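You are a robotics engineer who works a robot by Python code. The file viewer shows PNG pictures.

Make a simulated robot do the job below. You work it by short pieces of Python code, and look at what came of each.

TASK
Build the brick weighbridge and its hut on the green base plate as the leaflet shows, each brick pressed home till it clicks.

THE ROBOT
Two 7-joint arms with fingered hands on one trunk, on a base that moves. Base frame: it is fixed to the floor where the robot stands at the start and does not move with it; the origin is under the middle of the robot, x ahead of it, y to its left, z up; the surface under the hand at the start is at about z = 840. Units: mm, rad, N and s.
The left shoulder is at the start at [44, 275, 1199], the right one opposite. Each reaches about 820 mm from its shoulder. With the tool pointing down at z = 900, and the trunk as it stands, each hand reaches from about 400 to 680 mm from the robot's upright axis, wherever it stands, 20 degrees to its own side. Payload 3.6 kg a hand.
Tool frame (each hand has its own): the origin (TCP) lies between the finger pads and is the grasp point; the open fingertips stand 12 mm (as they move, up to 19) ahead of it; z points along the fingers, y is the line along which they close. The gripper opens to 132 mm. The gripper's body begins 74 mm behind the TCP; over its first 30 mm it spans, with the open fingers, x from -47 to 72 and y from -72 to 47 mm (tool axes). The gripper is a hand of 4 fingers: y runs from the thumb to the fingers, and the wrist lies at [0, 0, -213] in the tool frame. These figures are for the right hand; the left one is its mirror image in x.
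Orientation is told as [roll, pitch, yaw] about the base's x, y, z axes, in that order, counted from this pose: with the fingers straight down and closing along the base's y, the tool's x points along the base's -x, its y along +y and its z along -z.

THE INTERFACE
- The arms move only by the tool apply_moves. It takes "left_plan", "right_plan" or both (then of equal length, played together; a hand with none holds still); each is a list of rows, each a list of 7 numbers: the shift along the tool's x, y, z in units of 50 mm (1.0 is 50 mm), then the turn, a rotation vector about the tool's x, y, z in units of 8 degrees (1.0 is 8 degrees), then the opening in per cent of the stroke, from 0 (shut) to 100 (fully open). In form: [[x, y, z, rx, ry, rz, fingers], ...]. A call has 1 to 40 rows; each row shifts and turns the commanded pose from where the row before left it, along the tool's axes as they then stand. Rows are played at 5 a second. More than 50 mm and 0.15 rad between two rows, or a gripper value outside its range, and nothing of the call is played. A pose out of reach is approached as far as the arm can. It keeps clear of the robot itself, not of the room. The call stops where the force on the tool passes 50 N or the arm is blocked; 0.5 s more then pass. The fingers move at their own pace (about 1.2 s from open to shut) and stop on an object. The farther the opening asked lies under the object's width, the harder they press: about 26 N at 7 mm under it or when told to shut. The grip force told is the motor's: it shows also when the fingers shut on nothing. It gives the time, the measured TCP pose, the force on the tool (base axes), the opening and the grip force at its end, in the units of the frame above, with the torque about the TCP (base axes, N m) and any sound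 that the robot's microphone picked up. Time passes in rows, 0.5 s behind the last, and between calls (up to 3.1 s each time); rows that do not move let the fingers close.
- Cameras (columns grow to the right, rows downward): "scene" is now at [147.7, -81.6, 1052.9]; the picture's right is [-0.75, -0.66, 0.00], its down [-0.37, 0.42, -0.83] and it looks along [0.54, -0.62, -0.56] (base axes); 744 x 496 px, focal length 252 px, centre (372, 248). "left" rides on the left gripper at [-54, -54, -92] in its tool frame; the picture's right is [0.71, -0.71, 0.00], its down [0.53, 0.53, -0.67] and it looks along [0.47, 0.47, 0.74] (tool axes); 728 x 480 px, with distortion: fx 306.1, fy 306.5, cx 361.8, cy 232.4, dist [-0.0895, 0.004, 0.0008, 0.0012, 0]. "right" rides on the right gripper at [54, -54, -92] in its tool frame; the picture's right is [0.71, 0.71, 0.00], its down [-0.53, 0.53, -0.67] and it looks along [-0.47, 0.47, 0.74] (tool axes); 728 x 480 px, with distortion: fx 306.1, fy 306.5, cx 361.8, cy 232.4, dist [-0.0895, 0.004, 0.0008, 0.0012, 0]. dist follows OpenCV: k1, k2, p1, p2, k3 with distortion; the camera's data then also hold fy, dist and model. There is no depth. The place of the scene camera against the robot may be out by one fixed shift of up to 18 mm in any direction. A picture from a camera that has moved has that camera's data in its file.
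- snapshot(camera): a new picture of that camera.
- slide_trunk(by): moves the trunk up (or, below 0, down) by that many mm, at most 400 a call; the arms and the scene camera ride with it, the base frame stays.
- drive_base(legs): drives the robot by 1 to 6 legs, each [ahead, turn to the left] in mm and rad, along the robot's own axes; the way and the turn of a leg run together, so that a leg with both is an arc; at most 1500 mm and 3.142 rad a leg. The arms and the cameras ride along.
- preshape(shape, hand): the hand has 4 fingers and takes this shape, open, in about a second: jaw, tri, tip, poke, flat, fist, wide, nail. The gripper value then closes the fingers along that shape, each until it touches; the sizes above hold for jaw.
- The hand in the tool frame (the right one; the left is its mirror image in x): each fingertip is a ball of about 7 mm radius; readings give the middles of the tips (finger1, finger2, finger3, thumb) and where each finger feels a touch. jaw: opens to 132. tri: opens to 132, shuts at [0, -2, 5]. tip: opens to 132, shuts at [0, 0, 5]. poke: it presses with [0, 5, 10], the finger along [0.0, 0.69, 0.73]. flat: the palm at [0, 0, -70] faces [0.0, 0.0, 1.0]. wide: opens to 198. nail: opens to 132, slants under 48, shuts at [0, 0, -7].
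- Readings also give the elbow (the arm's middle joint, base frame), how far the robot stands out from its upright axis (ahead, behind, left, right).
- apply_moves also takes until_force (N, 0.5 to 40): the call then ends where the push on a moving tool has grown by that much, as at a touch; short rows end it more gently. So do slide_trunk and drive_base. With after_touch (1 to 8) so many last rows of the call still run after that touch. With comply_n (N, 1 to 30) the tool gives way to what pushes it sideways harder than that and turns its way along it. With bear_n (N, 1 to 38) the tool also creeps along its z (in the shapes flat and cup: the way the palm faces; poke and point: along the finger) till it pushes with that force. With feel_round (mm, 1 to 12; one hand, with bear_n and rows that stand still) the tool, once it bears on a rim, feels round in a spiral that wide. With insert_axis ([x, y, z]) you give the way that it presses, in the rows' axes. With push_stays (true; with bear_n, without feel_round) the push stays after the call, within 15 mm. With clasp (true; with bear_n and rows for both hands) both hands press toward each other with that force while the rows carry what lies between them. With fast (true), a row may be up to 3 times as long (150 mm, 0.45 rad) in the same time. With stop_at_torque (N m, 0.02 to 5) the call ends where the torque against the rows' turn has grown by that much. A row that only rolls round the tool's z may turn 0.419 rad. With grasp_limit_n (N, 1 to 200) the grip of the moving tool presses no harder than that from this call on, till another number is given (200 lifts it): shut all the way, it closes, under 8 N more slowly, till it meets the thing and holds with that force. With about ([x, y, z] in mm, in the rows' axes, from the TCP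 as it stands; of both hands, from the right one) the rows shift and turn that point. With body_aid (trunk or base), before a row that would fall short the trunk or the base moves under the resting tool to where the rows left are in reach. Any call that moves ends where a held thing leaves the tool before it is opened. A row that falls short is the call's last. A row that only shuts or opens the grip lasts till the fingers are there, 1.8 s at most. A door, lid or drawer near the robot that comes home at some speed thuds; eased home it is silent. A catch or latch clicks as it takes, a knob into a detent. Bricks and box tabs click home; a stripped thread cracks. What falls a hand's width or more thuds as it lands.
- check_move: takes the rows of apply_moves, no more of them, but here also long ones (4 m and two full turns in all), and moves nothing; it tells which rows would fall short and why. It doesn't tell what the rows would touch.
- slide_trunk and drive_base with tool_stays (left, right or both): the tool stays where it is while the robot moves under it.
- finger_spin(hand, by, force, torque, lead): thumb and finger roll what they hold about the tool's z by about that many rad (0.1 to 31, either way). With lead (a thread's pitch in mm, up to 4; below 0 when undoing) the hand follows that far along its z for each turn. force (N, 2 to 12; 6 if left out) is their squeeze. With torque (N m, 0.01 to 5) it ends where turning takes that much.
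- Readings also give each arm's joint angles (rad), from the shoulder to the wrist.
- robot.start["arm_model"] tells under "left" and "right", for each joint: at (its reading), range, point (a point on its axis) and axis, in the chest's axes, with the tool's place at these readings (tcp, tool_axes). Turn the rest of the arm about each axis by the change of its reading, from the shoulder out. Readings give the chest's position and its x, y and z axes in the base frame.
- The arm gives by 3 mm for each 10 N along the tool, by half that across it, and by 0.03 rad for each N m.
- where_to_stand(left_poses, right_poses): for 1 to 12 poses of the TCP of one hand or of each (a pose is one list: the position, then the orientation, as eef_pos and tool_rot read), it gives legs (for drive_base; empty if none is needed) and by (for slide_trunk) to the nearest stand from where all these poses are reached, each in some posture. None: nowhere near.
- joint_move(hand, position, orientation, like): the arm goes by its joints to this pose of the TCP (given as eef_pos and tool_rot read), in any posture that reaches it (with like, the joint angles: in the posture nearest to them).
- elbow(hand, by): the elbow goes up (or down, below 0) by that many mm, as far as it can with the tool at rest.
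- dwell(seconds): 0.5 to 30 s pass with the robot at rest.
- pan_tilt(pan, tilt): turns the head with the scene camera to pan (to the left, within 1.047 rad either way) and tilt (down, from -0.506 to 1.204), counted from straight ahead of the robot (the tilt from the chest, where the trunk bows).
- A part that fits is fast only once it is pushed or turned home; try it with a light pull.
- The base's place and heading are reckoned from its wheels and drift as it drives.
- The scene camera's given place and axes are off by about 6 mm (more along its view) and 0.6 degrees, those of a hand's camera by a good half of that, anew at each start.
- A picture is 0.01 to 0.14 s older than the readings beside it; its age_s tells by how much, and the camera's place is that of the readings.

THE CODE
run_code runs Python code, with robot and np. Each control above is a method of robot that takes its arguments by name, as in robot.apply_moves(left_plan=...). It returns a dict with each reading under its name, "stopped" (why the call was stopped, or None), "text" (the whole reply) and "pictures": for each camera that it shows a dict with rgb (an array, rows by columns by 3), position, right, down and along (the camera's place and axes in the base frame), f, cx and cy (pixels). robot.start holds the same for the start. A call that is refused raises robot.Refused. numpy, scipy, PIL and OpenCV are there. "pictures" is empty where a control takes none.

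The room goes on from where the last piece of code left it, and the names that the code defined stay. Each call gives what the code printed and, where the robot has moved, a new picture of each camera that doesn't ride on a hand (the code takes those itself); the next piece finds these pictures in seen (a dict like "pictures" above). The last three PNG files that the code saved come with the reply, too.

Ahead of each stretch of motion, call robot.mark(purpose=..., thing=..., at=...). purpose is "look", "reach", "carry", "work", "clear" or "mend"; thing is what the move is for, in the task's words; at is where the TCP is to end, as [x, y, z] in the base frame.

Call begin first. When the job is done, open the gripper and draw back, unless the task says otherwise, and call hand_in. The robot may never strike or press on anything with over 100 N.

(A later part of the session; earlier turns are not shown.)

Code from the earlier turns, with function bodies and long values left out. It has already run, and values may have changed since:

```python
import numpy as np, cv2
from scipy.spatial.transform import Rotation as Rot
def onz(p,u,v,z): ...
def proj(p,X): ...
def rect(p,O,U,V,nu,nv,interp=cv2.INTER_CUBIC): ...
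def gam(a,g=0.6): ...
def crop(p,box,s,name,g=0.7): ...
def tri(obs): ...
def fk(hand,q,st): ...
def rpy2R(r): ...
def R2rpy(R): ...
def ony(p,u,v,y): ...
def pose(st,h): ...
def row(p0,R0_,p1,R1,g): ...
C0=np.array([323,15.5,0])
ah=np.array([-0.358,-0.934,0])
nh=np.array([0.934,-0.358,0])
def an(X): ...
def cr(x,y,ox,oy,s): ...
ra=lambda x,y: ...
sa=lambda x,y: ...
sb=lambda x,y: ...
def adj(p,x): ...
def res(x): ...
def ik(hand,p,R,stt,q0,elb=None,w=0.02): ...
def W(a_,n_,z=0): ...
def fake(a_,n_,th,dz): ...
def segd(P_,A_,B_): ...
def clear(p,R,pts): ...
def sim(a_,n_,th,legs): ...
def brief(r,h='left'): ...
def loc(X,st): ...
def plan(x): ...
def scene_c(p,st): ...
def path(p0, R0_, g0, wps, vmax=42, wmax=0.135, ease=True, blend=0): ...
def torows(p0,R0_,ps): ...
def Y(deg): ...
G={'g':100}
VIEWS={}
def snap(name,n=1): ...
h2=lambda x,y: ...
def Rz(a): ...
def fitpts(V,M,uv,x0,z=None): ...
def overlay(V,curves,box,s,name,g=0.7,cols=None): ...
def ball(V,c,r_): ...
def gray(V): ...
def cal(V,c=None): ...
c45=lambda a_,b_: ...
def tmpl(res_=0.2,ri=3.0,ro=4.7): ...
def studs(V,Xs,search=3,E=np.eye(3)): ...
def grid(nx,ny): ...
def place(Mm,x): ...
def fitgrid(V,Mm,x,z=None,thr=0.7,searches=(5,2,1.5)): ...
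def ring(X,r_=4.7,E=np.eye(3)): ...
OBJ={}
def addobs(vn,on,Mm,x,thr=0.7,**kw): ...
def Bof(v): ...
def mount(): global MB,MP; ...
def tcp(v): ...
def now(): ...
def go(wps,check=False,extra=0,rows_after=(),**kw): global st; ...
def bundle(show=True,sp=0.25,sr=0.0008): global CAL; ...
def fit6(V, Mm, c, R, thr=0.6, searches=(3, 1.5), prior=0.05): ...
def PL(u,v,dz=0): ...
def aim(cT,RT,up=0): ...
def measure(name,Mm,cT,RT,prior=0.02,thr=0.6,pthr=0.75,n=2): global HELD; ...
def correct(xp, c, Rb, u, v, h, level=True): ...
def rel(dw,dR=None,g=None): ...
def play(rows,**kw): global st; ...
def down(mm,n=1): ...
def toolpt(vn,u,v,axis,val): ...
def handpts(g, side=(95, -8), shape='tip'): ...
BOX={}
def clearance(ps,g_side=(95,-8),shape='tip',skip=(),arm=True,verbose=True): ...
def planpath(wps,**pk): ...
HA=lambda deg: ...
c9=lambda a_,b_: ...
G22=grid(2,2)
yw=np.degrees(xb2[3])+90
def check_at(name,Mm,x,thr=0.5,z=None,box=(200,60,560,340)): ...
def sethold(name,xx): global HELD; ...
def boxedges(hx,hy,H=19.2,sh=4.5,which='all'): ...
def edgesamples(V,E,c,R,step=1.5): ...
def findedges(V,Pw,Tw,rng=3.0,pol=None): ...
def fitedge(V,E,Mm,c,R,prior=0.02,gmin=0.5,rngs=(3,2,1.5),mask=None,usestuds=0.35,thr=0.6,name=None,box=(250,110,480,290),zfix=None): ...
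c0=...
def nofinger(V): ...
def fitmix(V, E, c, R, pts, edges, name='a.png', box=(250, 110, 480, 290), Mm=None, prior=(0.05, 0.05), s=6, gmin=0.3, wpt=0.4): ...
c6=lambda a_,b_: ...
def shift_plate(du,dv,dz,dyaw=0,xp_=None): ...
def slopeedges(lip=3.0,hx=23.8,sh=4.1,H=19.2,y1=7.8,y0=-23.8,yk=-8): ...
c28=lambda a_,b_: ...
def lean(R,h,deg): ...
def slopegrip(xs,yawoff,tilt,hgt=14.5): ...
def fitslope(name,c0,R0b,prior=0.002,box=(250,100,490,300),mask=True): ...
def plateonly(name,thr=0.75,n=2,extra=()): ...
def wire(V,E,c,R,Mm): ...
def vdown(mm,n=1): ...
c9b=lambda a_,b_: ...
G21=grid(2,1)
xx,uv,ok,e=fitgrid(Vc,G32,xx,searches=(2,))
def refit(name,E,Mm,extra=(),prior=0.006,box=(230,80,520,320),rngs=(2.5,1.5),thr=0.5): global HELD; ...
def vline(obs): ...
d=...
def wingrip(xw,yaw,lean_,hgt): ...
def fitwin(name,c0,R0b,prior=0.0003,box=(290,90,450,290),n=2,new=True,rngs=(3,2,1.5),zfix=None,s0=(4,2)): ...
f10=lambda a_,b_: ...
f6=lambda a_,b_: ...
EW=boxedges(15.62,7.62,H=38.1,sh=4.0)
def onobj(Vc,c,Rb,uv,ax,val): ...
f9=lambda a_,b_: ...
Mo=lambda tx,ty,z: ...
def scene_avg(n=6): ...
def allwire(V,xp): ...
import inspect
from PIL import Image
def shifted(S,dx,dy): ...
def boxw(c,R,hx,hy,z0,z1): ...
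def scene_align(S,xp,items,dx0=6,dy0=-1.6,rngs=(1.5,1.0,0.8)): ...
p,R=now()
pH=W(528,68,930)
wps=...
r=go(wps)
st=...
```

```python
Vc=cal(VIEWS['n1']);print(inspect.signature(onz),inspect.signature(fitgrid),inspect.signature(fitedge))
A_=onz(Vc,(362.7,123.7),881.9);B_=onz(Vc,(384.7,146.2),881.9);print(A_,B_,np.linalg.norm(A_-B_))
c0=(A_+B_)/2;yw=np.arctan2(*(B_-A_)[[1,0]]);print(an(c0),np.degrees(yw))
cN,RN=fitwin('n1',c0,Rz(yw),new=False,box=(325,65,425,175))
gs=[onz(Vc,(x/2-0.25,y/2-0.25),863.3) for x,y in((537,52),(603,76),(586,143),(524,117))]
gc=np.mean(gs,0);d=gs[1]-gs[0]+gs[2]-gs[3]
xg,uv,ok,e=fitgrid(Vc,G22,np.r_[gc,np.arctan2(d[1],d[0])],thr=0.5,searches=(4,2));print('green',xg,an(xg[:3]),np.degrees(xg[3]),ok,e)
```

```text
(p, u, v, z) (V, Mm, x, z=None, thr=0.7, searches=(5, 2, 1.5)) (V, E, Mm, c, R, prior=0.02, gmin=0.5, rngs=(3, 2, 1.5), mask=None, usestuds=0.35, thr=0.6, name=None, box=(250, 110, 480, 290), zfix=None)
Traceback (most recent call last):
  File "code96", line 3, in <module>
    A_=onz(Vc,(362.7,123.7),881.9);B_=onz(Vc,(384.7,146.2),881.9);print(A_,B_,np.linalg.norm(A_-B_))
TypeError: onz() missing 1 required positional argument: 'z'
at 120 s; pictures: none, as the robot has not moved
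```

```python
A_=onz(Vc,362.7,123.7,881.9);B_=onz(Vc,384.7,146.2,881.9);print(A_,B_,np.linalg.norm(A_-B_))
c0=(A_+B_)/2;yw=np.arctan2(*(B_-A_)[[1,0]]);print(an(c0),np.degrees(yw))
cN,RN=fitwin('n1',c0,Rz(yw),new=False,box=(325,65,425,175))
gs=[onz(Vc,x/2-0.25,y/2-0.25,863.3) for x,y in((537,52),(603,76),(586,143),(524,117))]
gc=np.mean(gs,0);d=gs[1]-gs[0]+gs[2]-gs[3]
xg,uv,ok,e=fitgrid(Vc,G22,np.r_[gc,np.arctan2(d[1],d[0])],thr=0.5,searches=(4,2));print('green',xg,an(xg[:3]),np.degrees(xg[3]),ok,e)
```

```text
[ 208.66197888 -495.33623584  881.9       ] [ 199.76993822 -509.13136252  881.9       ] 16.412614270940097
[526.  74. 882.] -122.80495377816612
Traceback (most recent call last):
  File "code97", line 4, in <module>
    cN,RN=fitwin('n1',c0,Rz(yw),new=False,box=(325,65,425,175))
          ~~~~~~^^^^^^^^^^^^^^^^^^^^^^^^^^^^^^^^^^^^^^^^^^^^^^^
  File "code75", line 8, in fitwin
    c,Rb=fitedge(Vc,EW,G21,c1,R0b,prior=prior,thr=0.4,name='a.png',box=box,gmin=0.3,rngs=rngs,zfix=zfix,mask=msk)
         ~~~~~~~^^^^^^^^^^^^^^^^^^^^^^^^^^^^^^^^^^^^^^^^^^^^^^^^^^^^^^^^^^^^^^^^^^^^^^^^^^^^^^^^^^^^^^^^^^^^^^^^^
  File "code42", line 33, in fitedge
    if mask is not None:ok&=mask(q,Id)
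                            ~~~~^^^^^^
  File "code75", line 7, in <lambda>
    msk=lambda q,Id:m[q[:,1].round().astype(int),q[:,0].round().astype(int)]>0
                    ~^^^^^^^^^^^^^^^^^^^^^^^^^^^^^^^^^^^^^^^^^^^^^^^^^^^^^^^
IndexError: index -669 is out of bounds for axis 0 with size 480
at 120 s; pictures: none, as the robot has not moved
```

```python
overlay(Vc,wire(Vc,EW,c0,Rz(yw),G21),(330,70,420,170),12,'a.png',0.6)
gs=[onz(Vc,x/2-0.25,y/2-0.25,863.3) for x,y in((537,52),(603,76),(586,143),(524,117))]
gc=np.mean(gs,0);d=gs[1]-gs[0]+gs[2]-gs[3]
xg,uv,ok,e=fitgrid(Vc,G22,np.r_[gc,np.arctan2(d[1],d[0])],thr=0.5,searches=(4,2));print('green',xg,an(xg[:3]),np.degrees(xg[3]),ok,e)
```

```text
green [ 228.69838077 -448.98202869  863.70762738   -1.72215452] [468.  78. 864.] -98.67218575704892 [ True  True  True  True] [0.12257008 0.08188272 0.16679948 0.16230983]
at 120 s; pictures: a.png
```

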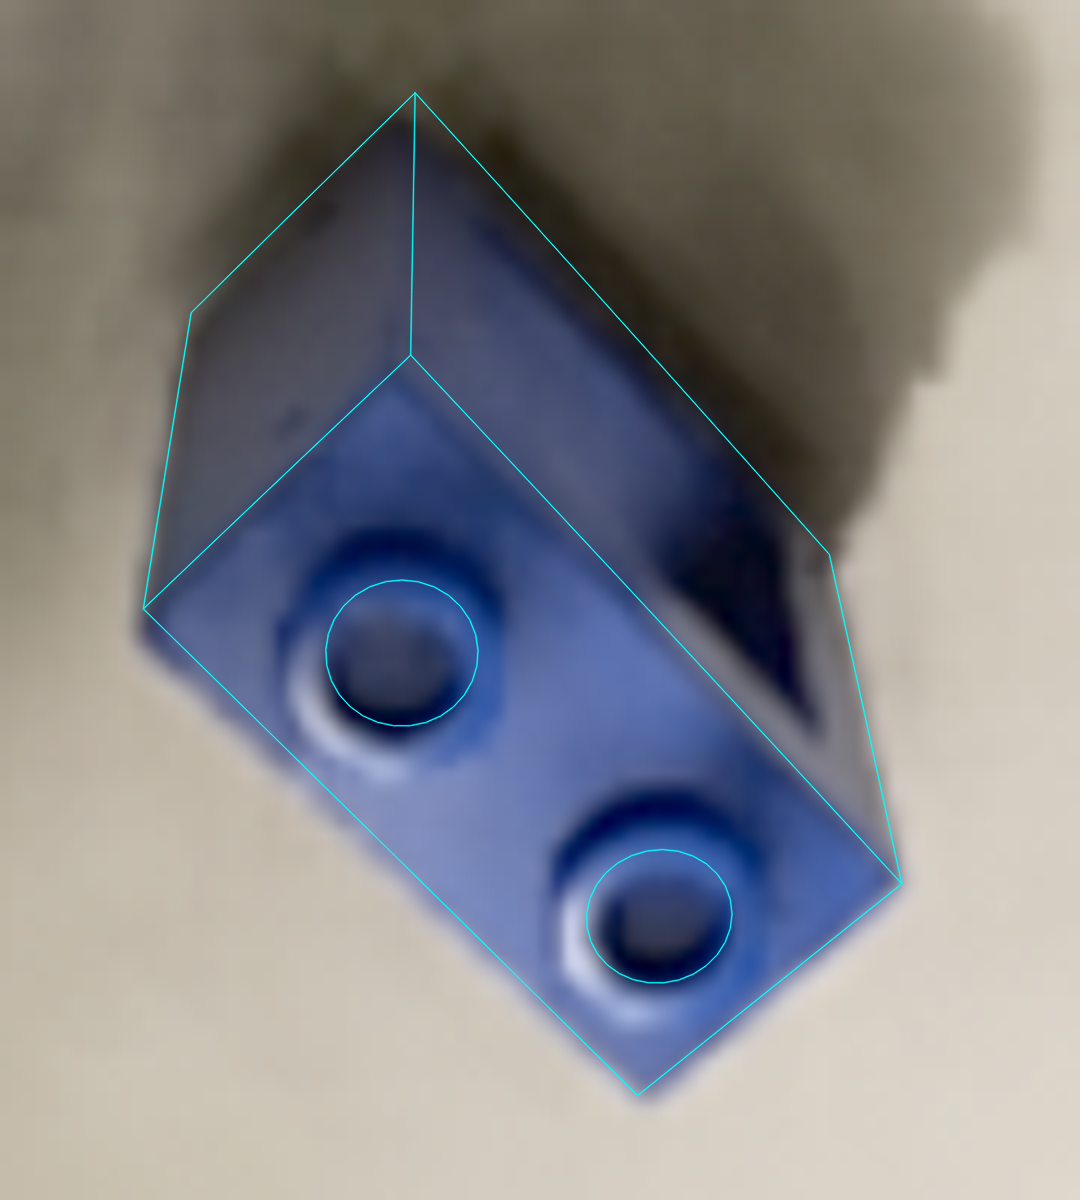

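```python
def px(x,y,box,s):return ((x+0.5)/s-0.5+box[0],(y+0.5)/s-0.5+box[1])
bb=(330,70)
print(proj(Vc,np.array([[15.62,7.62,-4],[15.62,-7.62,-4],[-15.62,7.62,-4],[-15.62,-7.62,-4]])@Rz(yw).T+c0))
pts=[([-8,0,0],px(392,670,bb,12)),([8,0,0],px(658,925,bb,12)),([15.62,7.62,-4],px(903,882,bb,12)),([15.62,-7.62,-4],px(648,1108,bb,12)),([-15.62,-7.62,-4],px(133,635,bb,12)),([-15.62,7.62,-4],px(400,380,bb,12)),([-15.62,7.62,-42.1],px(408,122,bb,12))]
cN,RN=fitmix(Vc,EW,c0,Rz(yw),pts,[],Mm=G21,prior=(0.001,0.001),box=(330,70,420,170),s=10)
print(cN,an(cN),Rot.from_matrix(RN).as_euler('xyz',degrees=True))
OBJ['green']=xg.copy();BOX['green']=(xg[:2],xg[3],16,16,864)
BOX['winN']=(cN[:2],Rot.from_matrix(RN).as_euler('xyz')[2],16,8,883)
```

```text
[[404.65226987 143.15060859]
 [382.63471192 160.79832299]
 [363.72324215  99.09126515]
 [341.44020287 120.24207139]]
  pts [0.48 0.19 0.35 0.48 0.66 0.31 0.74]
[ 203.11388585 -502.47038603  880.86546697] [527.  73. 881.] [  -0.00152114   -0.01184714 -121.02385794]
at 120 s; pictures: a.png
```

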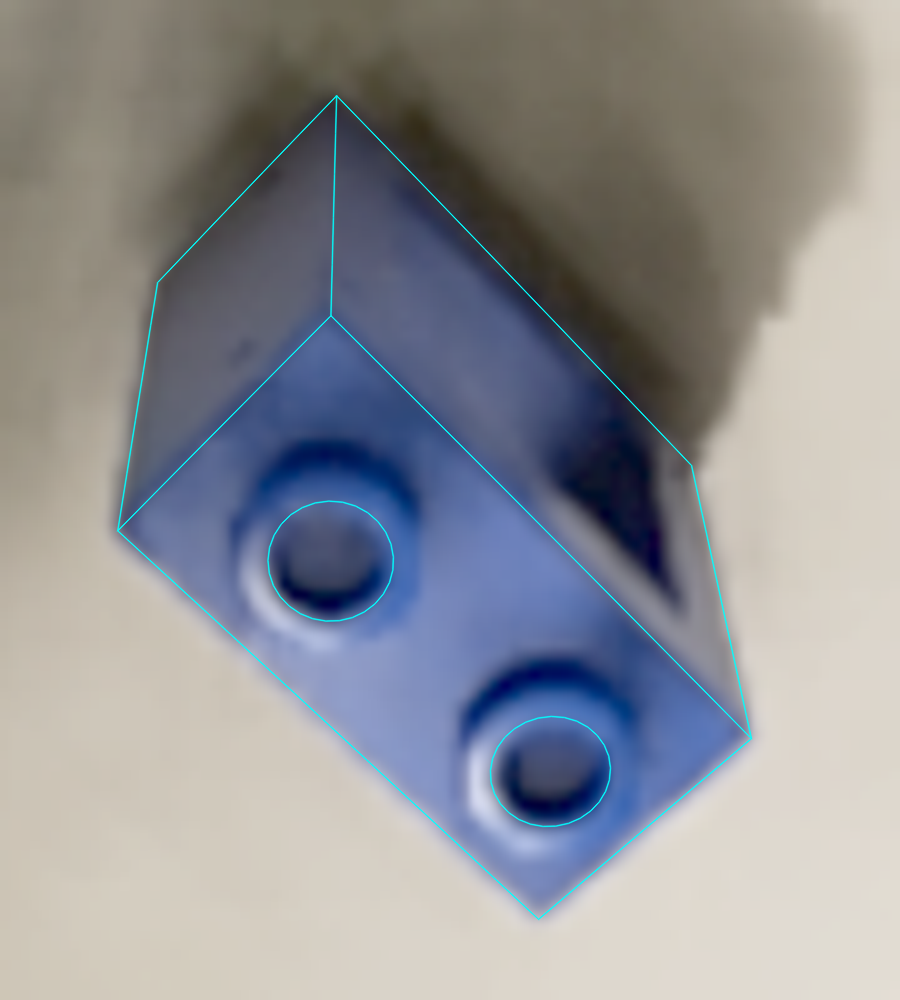

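```python
RG=Y(58.9)
pG=np.array([203.4,-502.4,869.0])
robot.mark(purpose='reach',thing='second blue window',at=[float(x) for x in pG])
r=go([(pG+[0,0,28],RG,38,9)],extra=1)
print(st['left_fingertips'])
V=snap('n2',3);Vc=cal(V)
overlay(Vc,wire(Vc,EW,cN,RN,G21),(200,40,560,340),3.5,'a.png',0.6)
```

```text
t 121.5 stop None pos [203.8, -501.0, 896.4] rot [-0.004, 0.005, 1.025] F [0.0, 0.1, 0.5] T [0.0, 0.01, -0.04] open 55.5 grip 0.0
  q [1.342, 0.429, -1.789, 1.7, -1.861, 1.059, 2.058] elbow [ 311.  203. 1259.] tcp [525.  74. 896.]
  > left joints allow a turn about the tool's z of: [5.061, -1.745]
  tcp [ 204.07 -500.66  896.34] err [ 0.67  1.74 -0.66] [-0.008   0.0007 -0.0022] rows 6
[[-34.1, -0.1, 5.7], [0.2, 33.1, 6.4], [33.7, -0.3, 5.7], [0.1, -36.5, 5.4]]
at 121 s; pictures: scene, a.png
```

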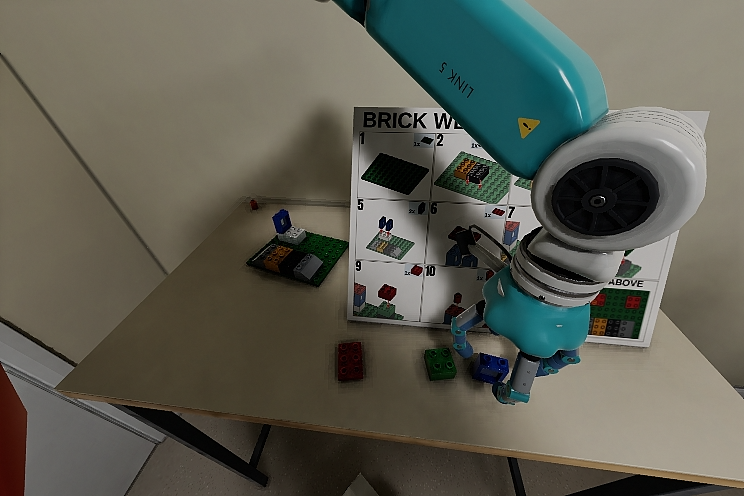

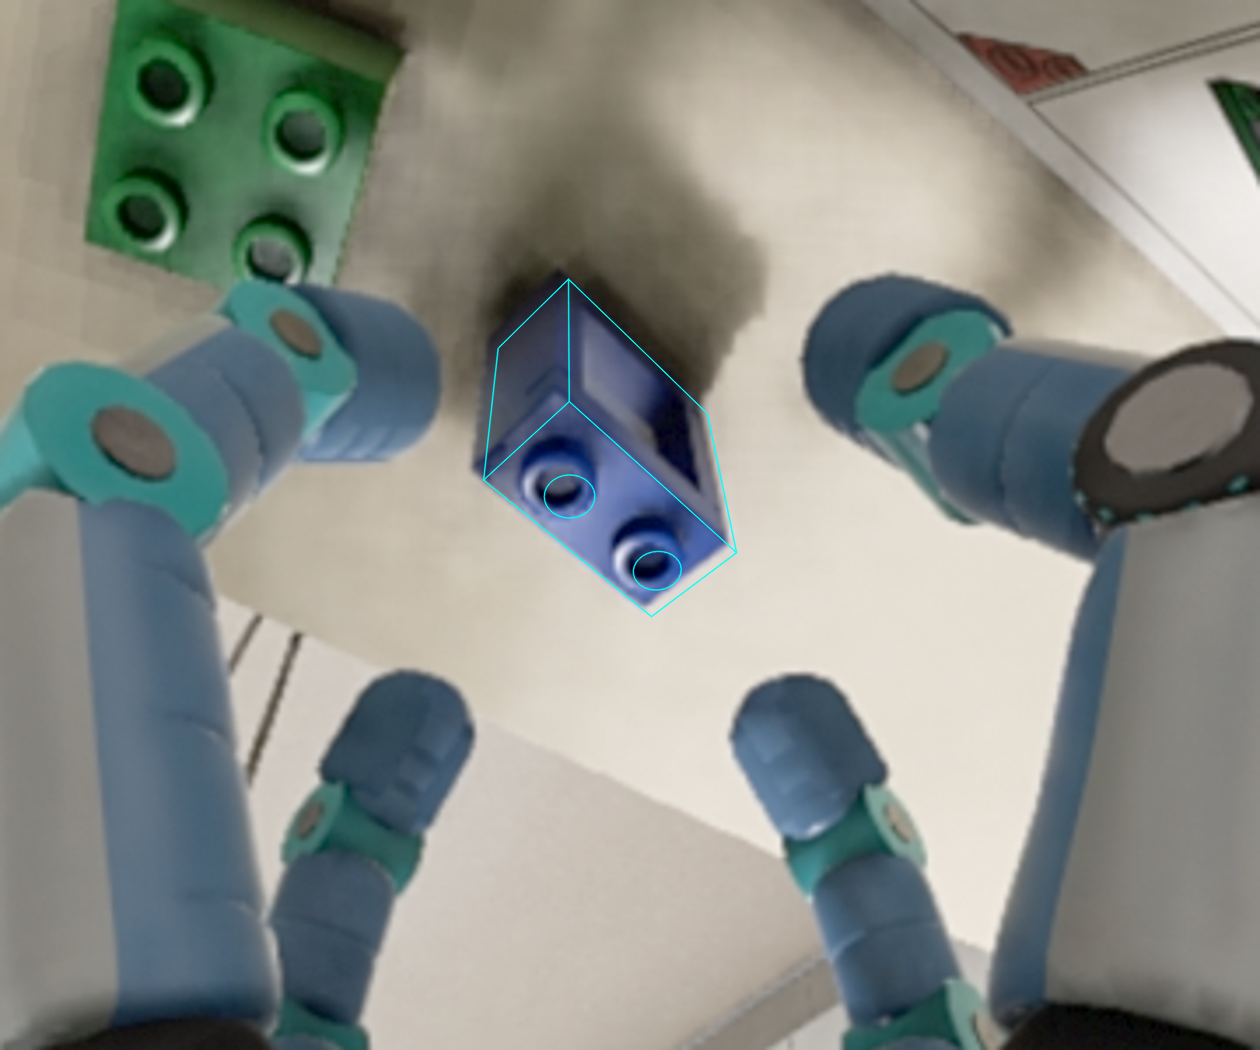

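```python
V1=cal(VIEWS['n1']);V2=cal(VIEWS['n2'])
cv=[np.array([W(a_,136,840) for a_ in np.linspace(400,760,20)])]
overlay(V1,cv,(400,0,728,260),4,'a.png',0.8)
overlay(V2,cv,(400,0,728,260),4,'b.png',0.8)
```

```text
at 121 s; pictures: a.png, b.png
```

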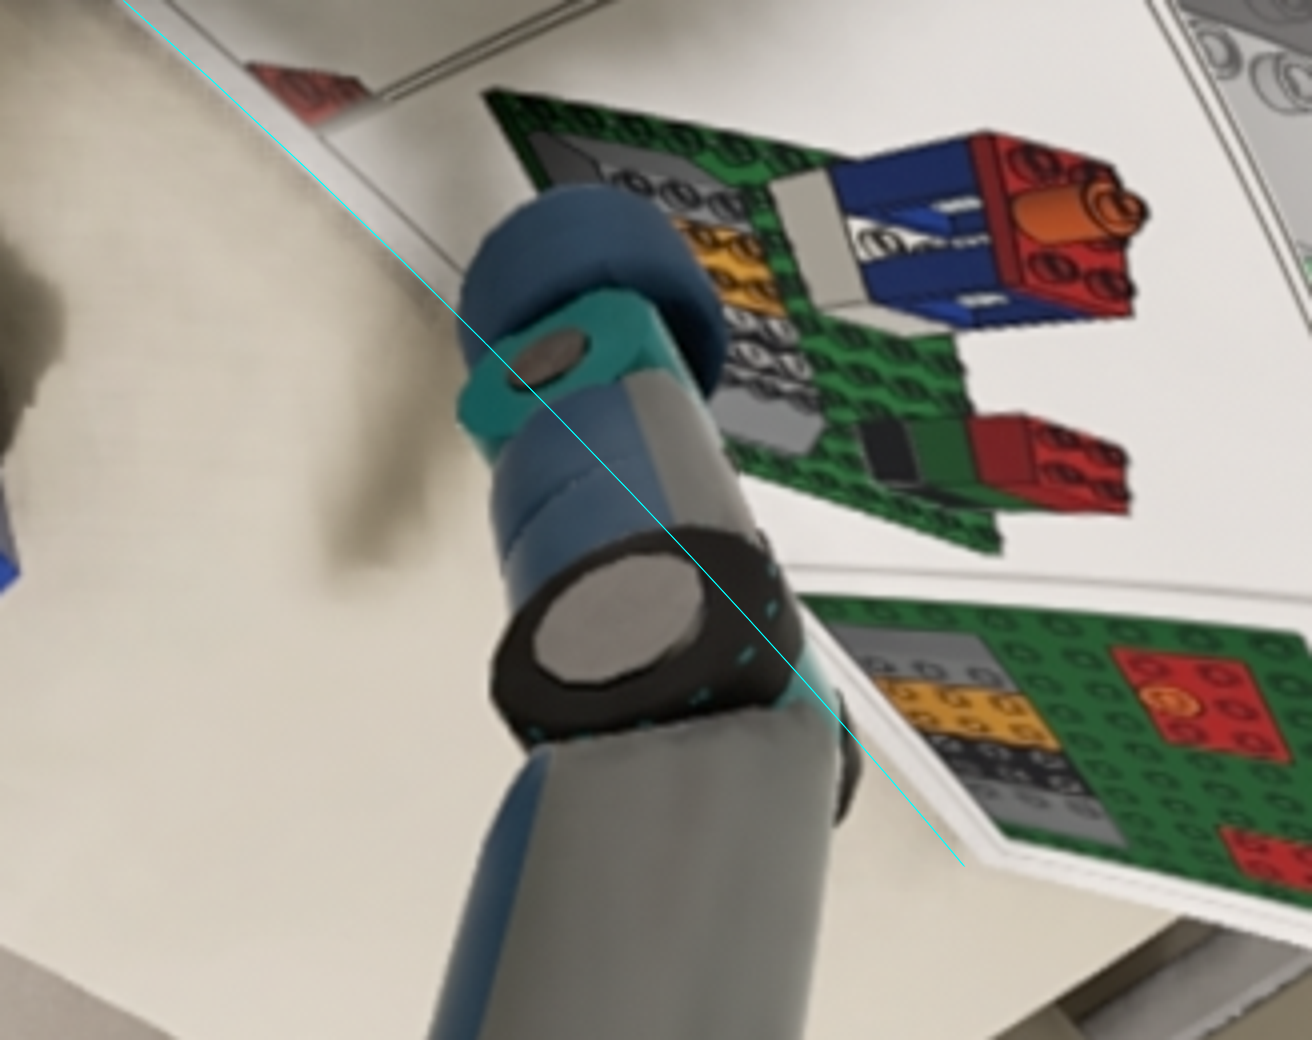

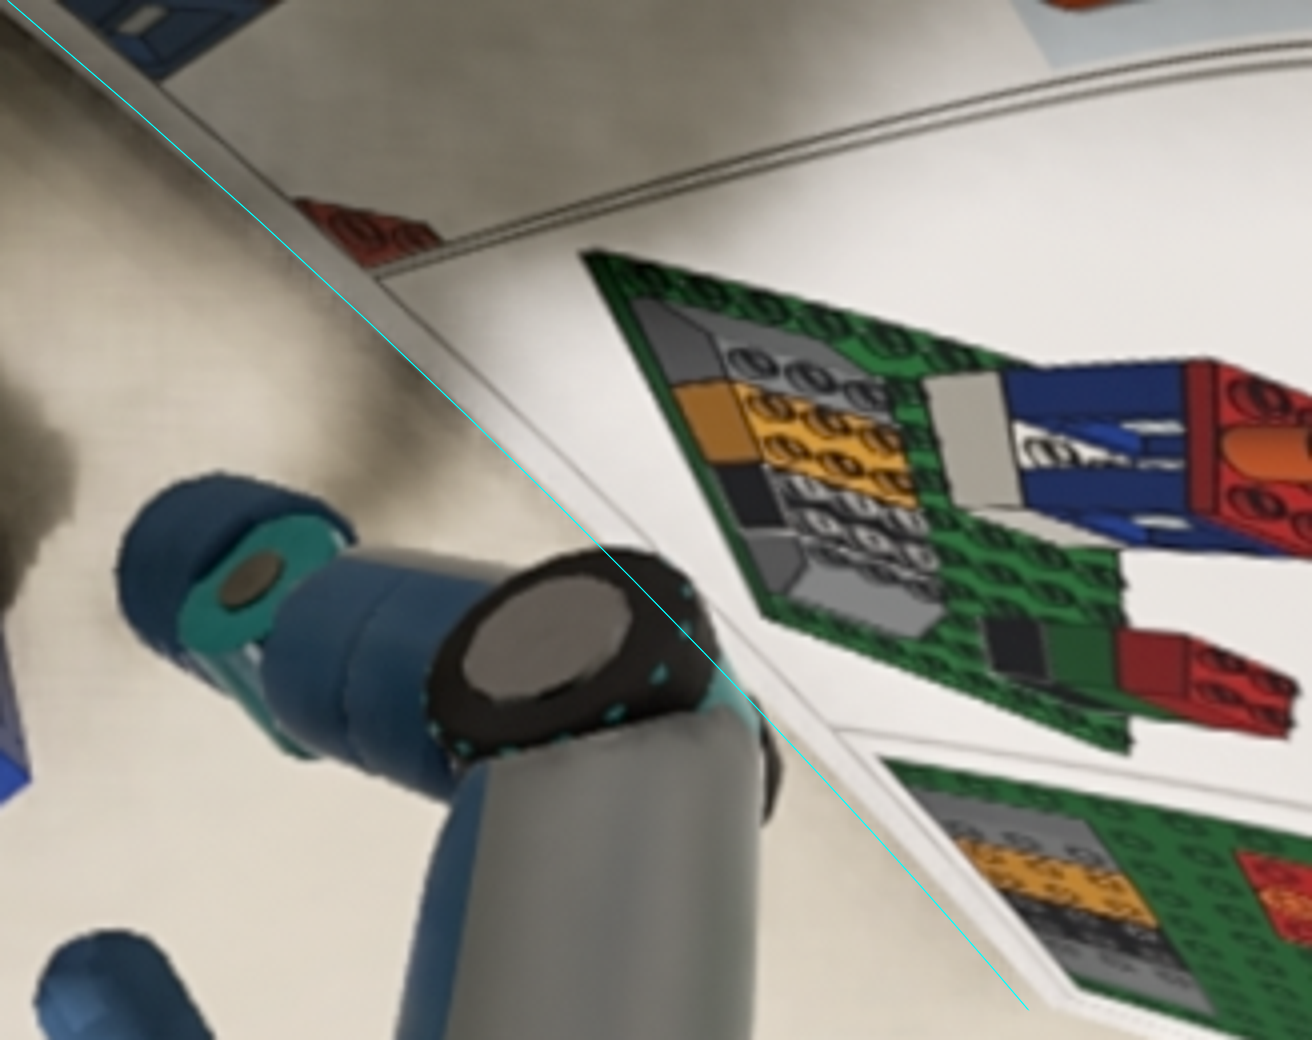

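```python
bb=(400,0)
for a1,a2 in [((483,92),(581,252)),((247,65),(295,200)),((1001,554),(1131,754)),((772,182),(924,378)),((984,131),(1210,359)),((1130,513),(1291,739))]:
    X,e=tri([(V1,*px(*a1,bb,4)),(V2,*px(*a2,bb,4))]);t=(X-C0);print(np.round([t@ah,t@nh,X[2]],1),e,'model n',round(136+(X[2]-840)*151/262,1))
# refit window in the nearer view
bb=(200,40)
pts=[([-8,0,0],px(559,485,bb,3.5)),([8,0,0],px(648,563,bb,3.5)),([15.62,7.62,-4],px(729,545,bb,3.5)),([15.62,-7.62,-4],px(642,607,bb,3.5)),([-15.62,-7.62,-4],px(472,470,bb,3.5)),([-15.62,7.62,-4],px(558,392,bb,3.5)),([-15.62,7.62,-42.1],px(559,270,bb,3.5))]
cN2,RN2=fitmix(V2,EW,cN,RN,pts,list(range(12)),Mm=G21,prior=(0.001,0.001),box=(320,105,425,225),s=9)
print(cN2,Rot.from_matrix(RN2).as_euler('xyz',degrees=True))
hW=Rz(np.radians(-31))@np.array([1,0,0])
for L_ in (16,18,20):
  RG=lean(Y(-31),hW,L_)
  pin=np.array([*(cN2[:2]+cN[:2])/2,881.5-4-9.5]);pG=pin-4.7*RG[:,2]
  print(L_,pG)
  clearance([(pG,RG,36)],skip=('winN',));clearance([(pG,RG,18)],g_side=(75,4),skip=('winN',))
  pP=pG-34*RG[:,2];clearance([(pP,RG,100)])
  ps=planpath([(pP,RG,60)]);clearance(ps,shape='jaw')
  go([(pP,RG,60),(pG,RG,36)],check=True)
```

```text
[554.6 154.  859.7] [0.0, 0.0] model n 147.4
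[537.4 140.6 832.8] [0.1, 0.1] model n 131.8
[646.1 162.6 881.5] [0.3, 0.3] model n 159.9
[577.6 165.4 882.2] [0.1, 0.1] model n 160.3
[574.9 176.2 905.4] [0.4, 0.4] model n 173.7
[635.4 172.2 898.8] [0.3, 0.3] model n 169.9
  pts [0.64 0.39 0.64 0.47 0.34 0.7  0.45]
[ 204.46125607 -500.75668036  881.36526631] [   0.00993392   -0.01266162 -120.57968058]
16 [ 202.67711452 -500.94630365  872.51792997]
{'leaflet': (4.3, 0), 'table': (6.0, 0), 'green': (4.6, 0), '-ik': (-0.0, 0)} q [ 1.51  0.21 -2.08  1.71 -2.07  1.01  0.93] elbow [ 376.  163. 1284.]
{'leaflet': (9.5, 0), 'table': (0.0, 0), 'green': (14.7, 0), '-ik': (-0.0, 0)} q [ 1.51  0.21 -2.08  1.71 -2.07  1.01  0.93] elbow [ 376.  163. 1284.]
{'leaflet': (28.5, 0), 'table': (38.7, 0), 'green': (29.4, 0), '-ik': (-0.0, 0)} q [ 1.57  0.24 -2.04  1.81 -2.03  1.06  0.95] elbow [ 376.  166. 1307.]
{'table': (40.5, 12), 'green': (22.3, 0), 'winN': (9.7, 0), '-ik': (-0.0, 12)} q [ 1.58  0.24 -2.04  1.81 -2.03  1.05  0.96] elbow [ 378.  165. 1310.]
14 rows: every row is in reach
left fingertips at the last pose, as now bent (base frame): [[232.0, -519.0, 876.0], [221.0, -474.0, 867.0], [176.0, -485.0, 857.0], [185.0, -534.0, 868.0]]
18 [ 202.54263843 -500.86550226  872.46996563]
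{'leaflet': (7.1, 0), 'table': (2.7, 0), 'green': (4.6, 0), '-ik': (-0.0, 0)} q [ 1.52  0.19 -2.1   1.71 -2.09  1.03  0.97] elbow [ 381.  158. 1284.]
{'leaflet': (11.3, 0), 'table': (-2.5, 0), 'green': (14.5, 0), '-ik': (-0.0, 0)} q [ 1.52  0.19 -2.1   1.71 -2.09  1.03  0.97] elbow [ 381.  158. 1284.]
{'leaflet': (32.1, 0), 'table': (35.1, 0), 'green': (29.0, 0), '-ik': (-0.0, 0)} q [ 1.58  0.22 -2.05  1.81 -2.06  1.08  1.  ] elbow [ 382.  161. 1308.]
{'table': (38.6, 12), 'green': (22.3, 0), 'winN': (9.7, 0), '-ik': (-0.0, 12)} q [ 1.59  0.21 -2.06  1.81 -2.05  1.07  1.  ] elbow [ 384.  160. 1310.]
14 rows: every row is in reach
left fingertips at the last pose, as now bent (base frame): [[232.0, -519.0, 877.0], [221.0, -474.0, 867.0], [176.0, -486.0, 856.0], [185.0, -534.0, 868.0]]
20 [ 202.40967909 -500.78561223  872.41655532]
{'leaflet': (9.7, 0), 'table': (-0.6, 0), 'green': (4.6, 0), '-ik': (-0.0, 0)} q [ 1.52  0.17 -2.11  1.72 -2.12  1.06  1.01] elbow [ 387.  153. 1284.]
{'leaflet': (13.3, 0), 'table': (-5.0, 0), 'green': (14.4, 0), '-ik': (-0.0, 0)} q [ 1.52  0.17 -2.11  1.72 -2.12  1.06  1.01] elbow [ 387.  153. 1284.]
{'leaflet': (35.7, 0), 'table': (31.4, 0), 'green': (28.6, 0), '-ik': (-0.0, 0)} q [ 1.59  0.19 -2.06  1.82 -2.08  1.1   1.04] elbow [ 388.  155. 1307.]
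{'table': (36.7, 12), 'green': (22.3, 0), 'winN': (9.7, 0), '-ik': (-0.0, 12)} q [ 1.6   0.18 -2.07  1.82 -2.07  1.09  1.04] elbow [ 390.  154. 1310.]
14 rows: every row is in reach
left fingertips at the last pose, as now bent (base frame): [[231.0, -519.0, 879.0], [221.0, -474.0, 867.0], [177.0, -486.0, 855.0], [185.0, -534.0, 868.0]]
at 121 s; pictures: scene, a.png
```

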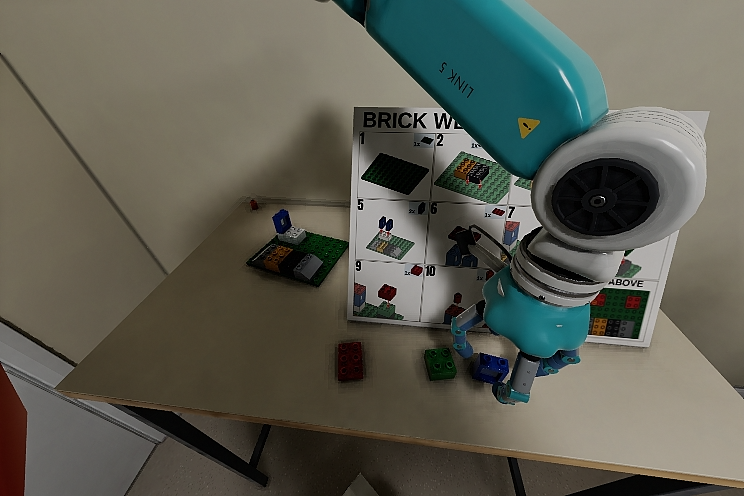

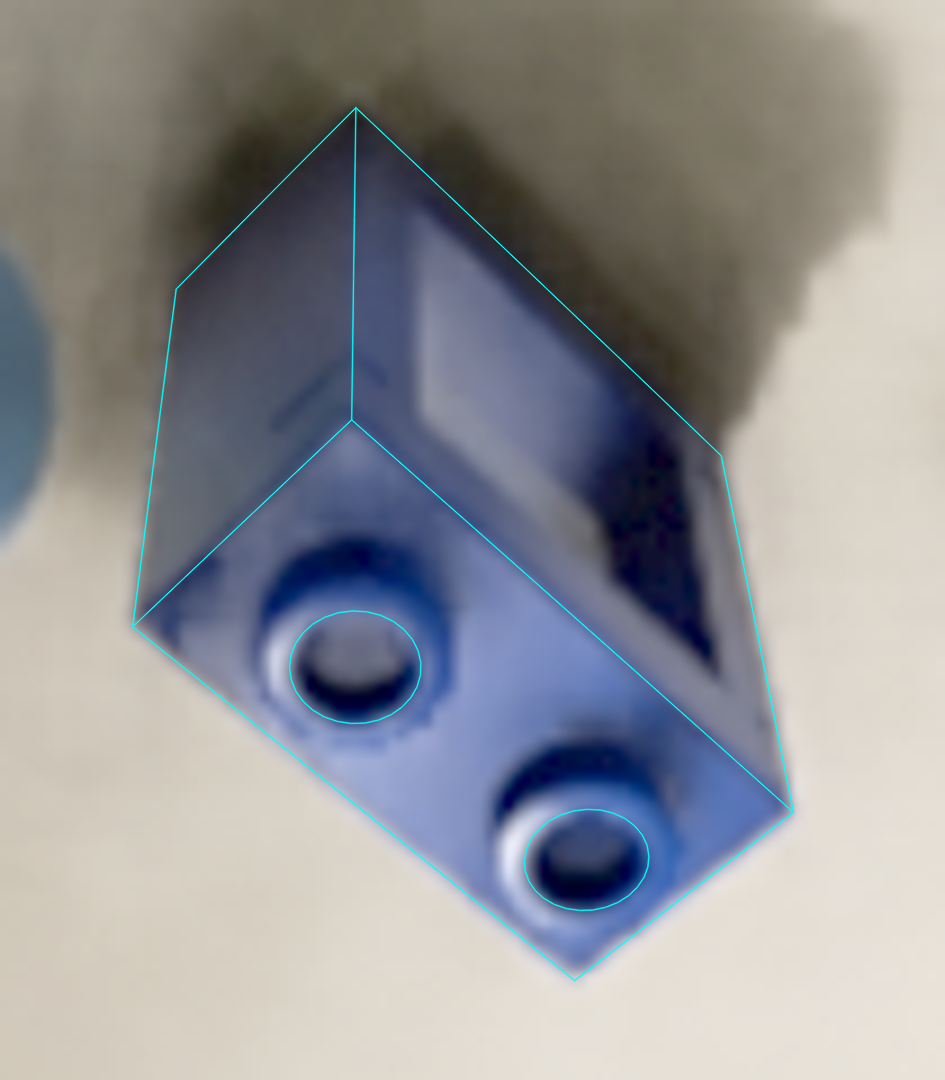

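```python
RG=lean(Y(-30.8),hW,17)
pin=np.array([204.0,-501.3,868.3]);pG=pin-4.7*RG[:,2];pP=pG-35*RG[:,2]
robot.mark(purpose='reach',thing='second blue window',at=[float(x) for x in pG])
r=go([(pP,RG,60)])
st=robot.preshape(shape='tip',hand='left');G['g']=100;brief(st);print(st['left_fingertips'])
V=snap('n3',3);Vc=cal(V)
overlay(Vc,wire(Vc,EW,cN2,RN2,G21),(0,0,728,480),2,'a.png',0.7)
overlay(Vc,wire(Vc,EW,cN2,RN2,G21),(300,100,440,230),8,'b.png',0.7)
```

```text
t 124.6 stop None pos [193.6, -497.3, 907.4] rot [0.006, -0.303, -0.537] F [-0.2, 0.4, 0.2] T [-0.01, 0.01, 0.0] open 78.1 grip 0.1
  q [1.581, 0.22, -2.047, 1.806, -2.039, 1.07, 0.981] elbow [ 383.  162. 1308.] tcp [525.  63. 907.]
  > left joints allow a turn about the tool's z of: [1.745, -2.793]
  tcp [ 193.62 -496.58  907.85] err [-0.43 -1.25  1.58] [ 0.0018 -0.0056  0.0035] rows 13
t 125.5 stop None pos [193.1, -496.8, 906.5] rot [0.006, -0.303, -0.536] F [0.8, -0.3, 0.2] T [0.03, 0.01, 0.0] open 130.6 grip 0.0
  q [1.581, 0.22, -2.047, 1.81, -2.04, 1.072, 0.984] elbow [ 383.  162. 1308.] tcp [525.  62. 906.]
[[-93.6, -0.1, -7.3], [0.5, 71.7, 5.3], [91.5, 0.0, -6.1], [0.1, -73.4, 5.0]]
at 125 s; pictures: scene, a.png, b.png
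```

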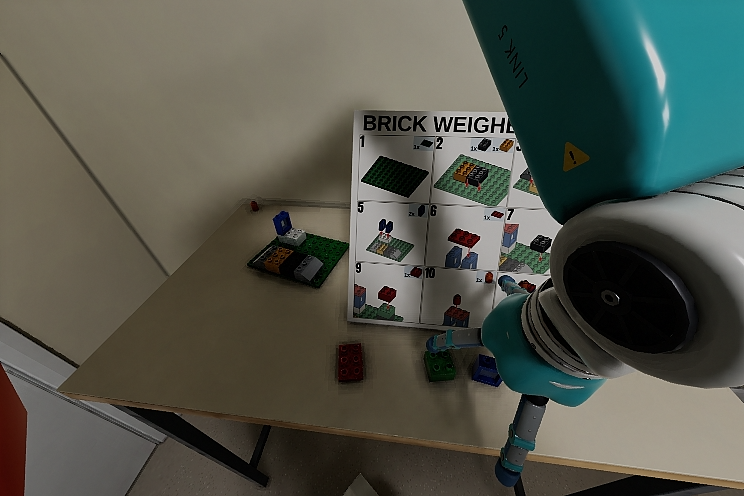

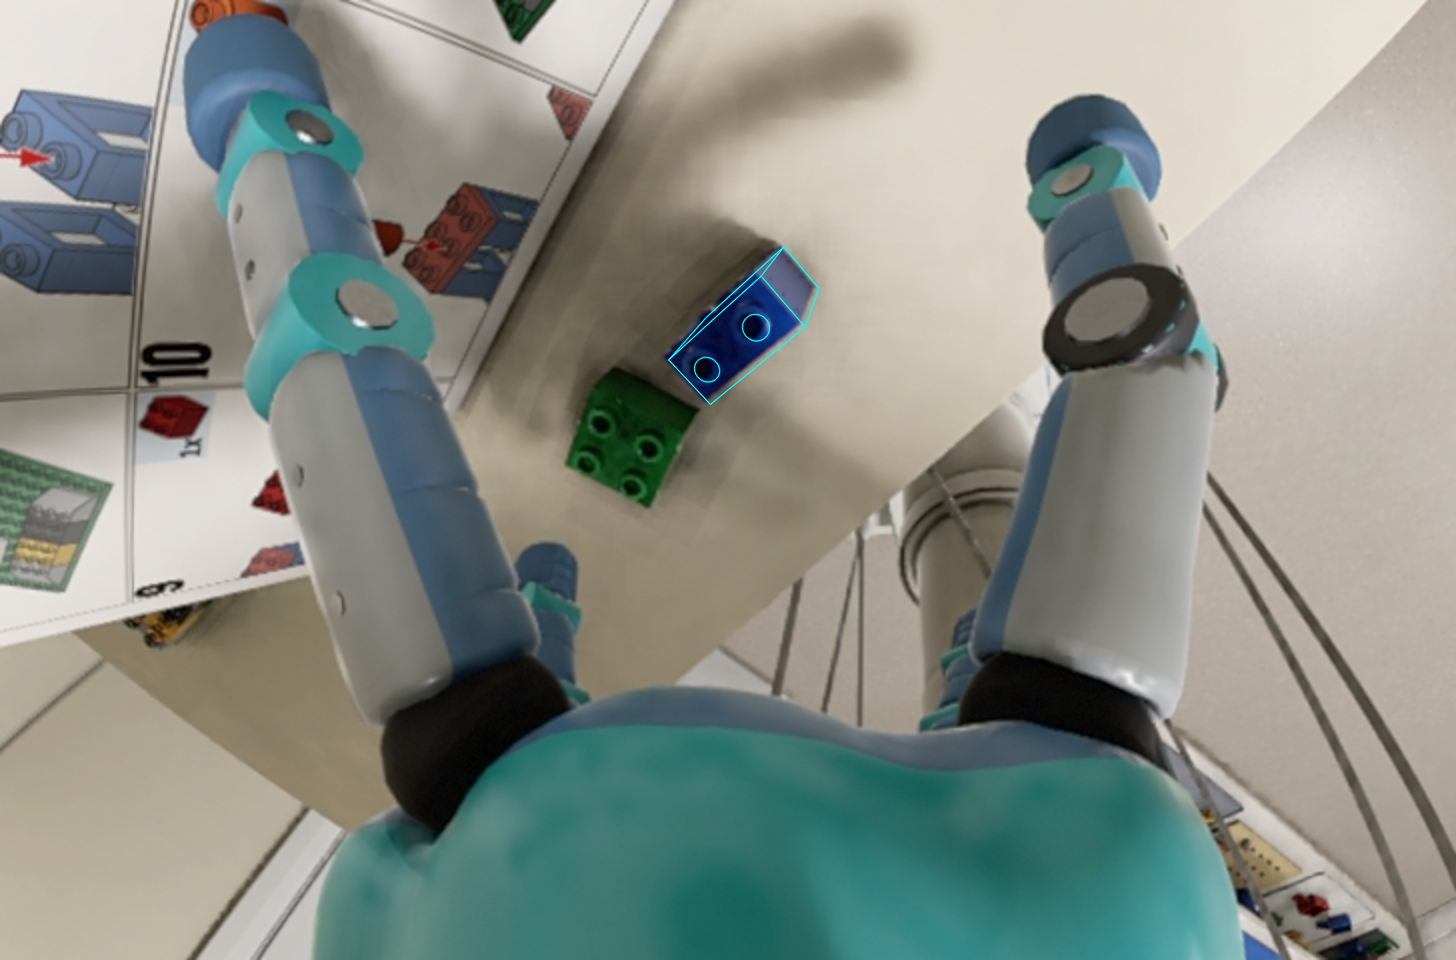

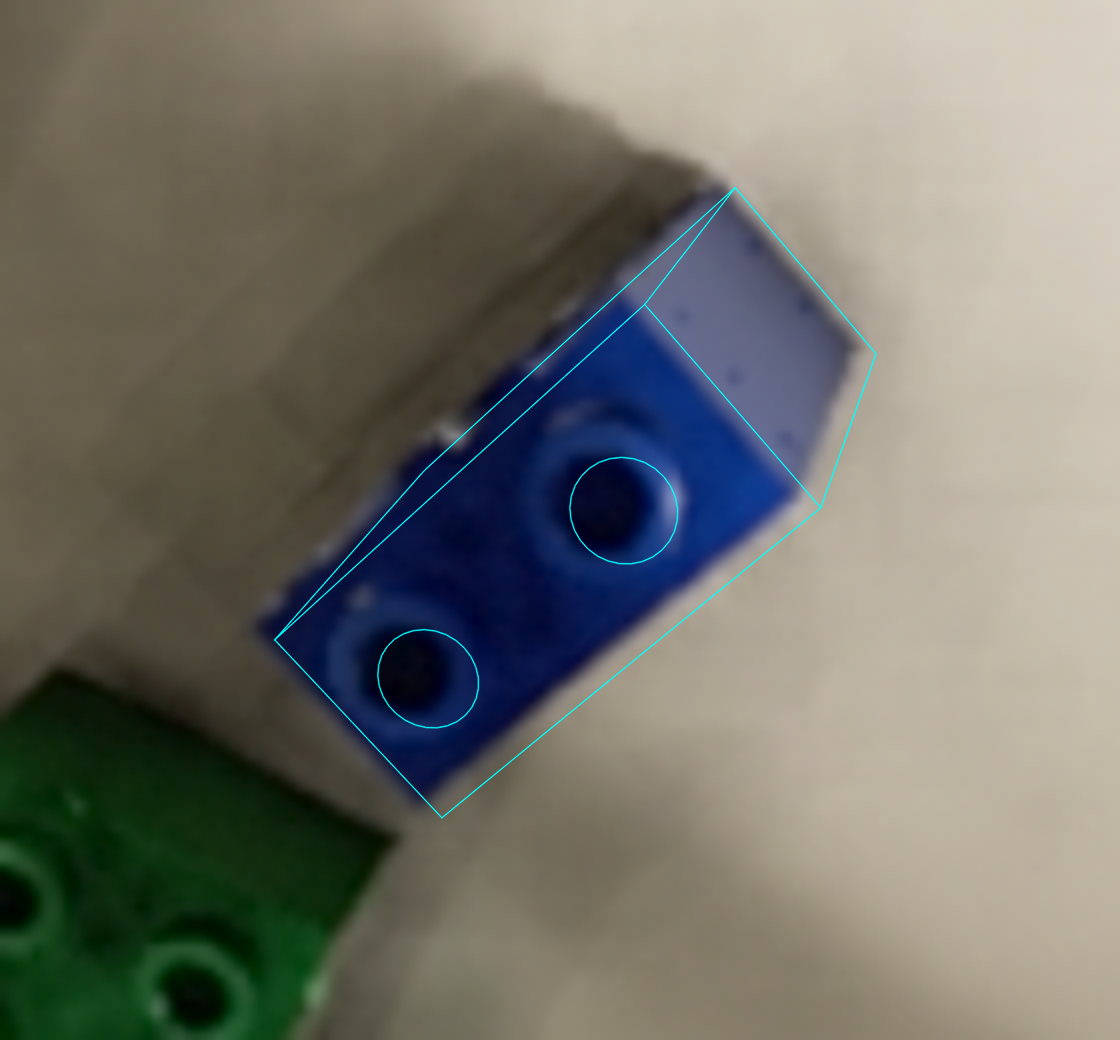

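```python
bb=(300,100)
pts=[([8,0,0],px(603,500,bb,8)),([-8,0,0],px(405,668,bb,8)),([15.62,7.62,-4],px(622,293,bb,8)),([15.62,-7.62,-4],px(799,494,bb,8)),([-15.62,-7.62,-4],px(419,805,bb,8)),([-15.62,7.62,-4],px(254,627,bb,8)),([15.62,7.62,-42.1],px(716,180,bb,8)),([15.62,-7.62,-42.1],px(857,345,bb,8))]
cN3,RN3=fitmix(Vc,EW,cN2,RN2,pts,[],Mm=G21,prior=(0.001,0.001),box=(300,100,440,230),s=8)
ywN=Rot.from_matrix(RN3).as_euler('xyz',degrees=True)[2];print(cN3,ywN,now()[0],tcp(V)[0])
RG=lean(Y(ywN+90),Rz(np.radians(ywN+90))[:,0],17)
pin=cN3+[0,0,-13.3];pG=pin-4.7*RG[:,2]
p,R=now()
wps=[(pG-22*RG[:,2],RG,36,4),(pG,RG,33,8)]
clearance(planpath(wps),skip=('winN',))
r=go(wps,extra=1,until_force=6)
print(st['left_fingertips'])
V=snap('n4',3);Vc=cal(V)
overlay(Vc,wire(Vc,EW,cN3,RN3,G21),(0,0,728,480),2,'a.png',0.7)
overlay(Vc,wire(Vc,EW,cN3,RN3,G21),(290,130,460,310),6,'b.png',0.7)
```

```text
pts [0.29 0.19 0.04 0.37 0.19 0.05 0.22 0.03]
[ 205.91927593 -500.88244637  881.07596999] -120.8038653810154 [ 194.41309935 -496.7364914   906.42429337] [ 194.41309935 -496.7364914   906.42429337]
{'leaflet': (4.3, 7), 'table': (4.1, 7), 'green': (5.2, 7), '-ik': (-0.0, 7)} q [ 1.5   0.2  -2.1   1.71 -2.09  1.01  0.95] elbow [ 378.  160. 1285.]
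t 127.8 stop None pos [204.8, -501.2, 872.4] rot [-0.005, -0.297, -0.541] F [0.5, -0.2, 0.4] T [0.03, 0.0, -0.01] open 43.4 grip 0.0
  q [1.524, 0.201, -2.1, 1.726, -2.086, 1.011, 0.965] elbow [ 384.  159. 1289.] tcp [525.  75. 872.]
  > left joints allow a turn about the tool's z of: [1.571, -2.793]
  tcp [ 203.81 -500.67  872.35] err [-0.93 -0.49  0.08] [-0.0035  0.0012 -0.0009] rows 9
[[-92.3, -0.1, -5.3], [-0.4, 27.3, 4.7], [96.3, 0.1, -9.6], [-0.1, -29.0, 4.9]]
at 128 s; pictures: scene, a.png, b.png
```

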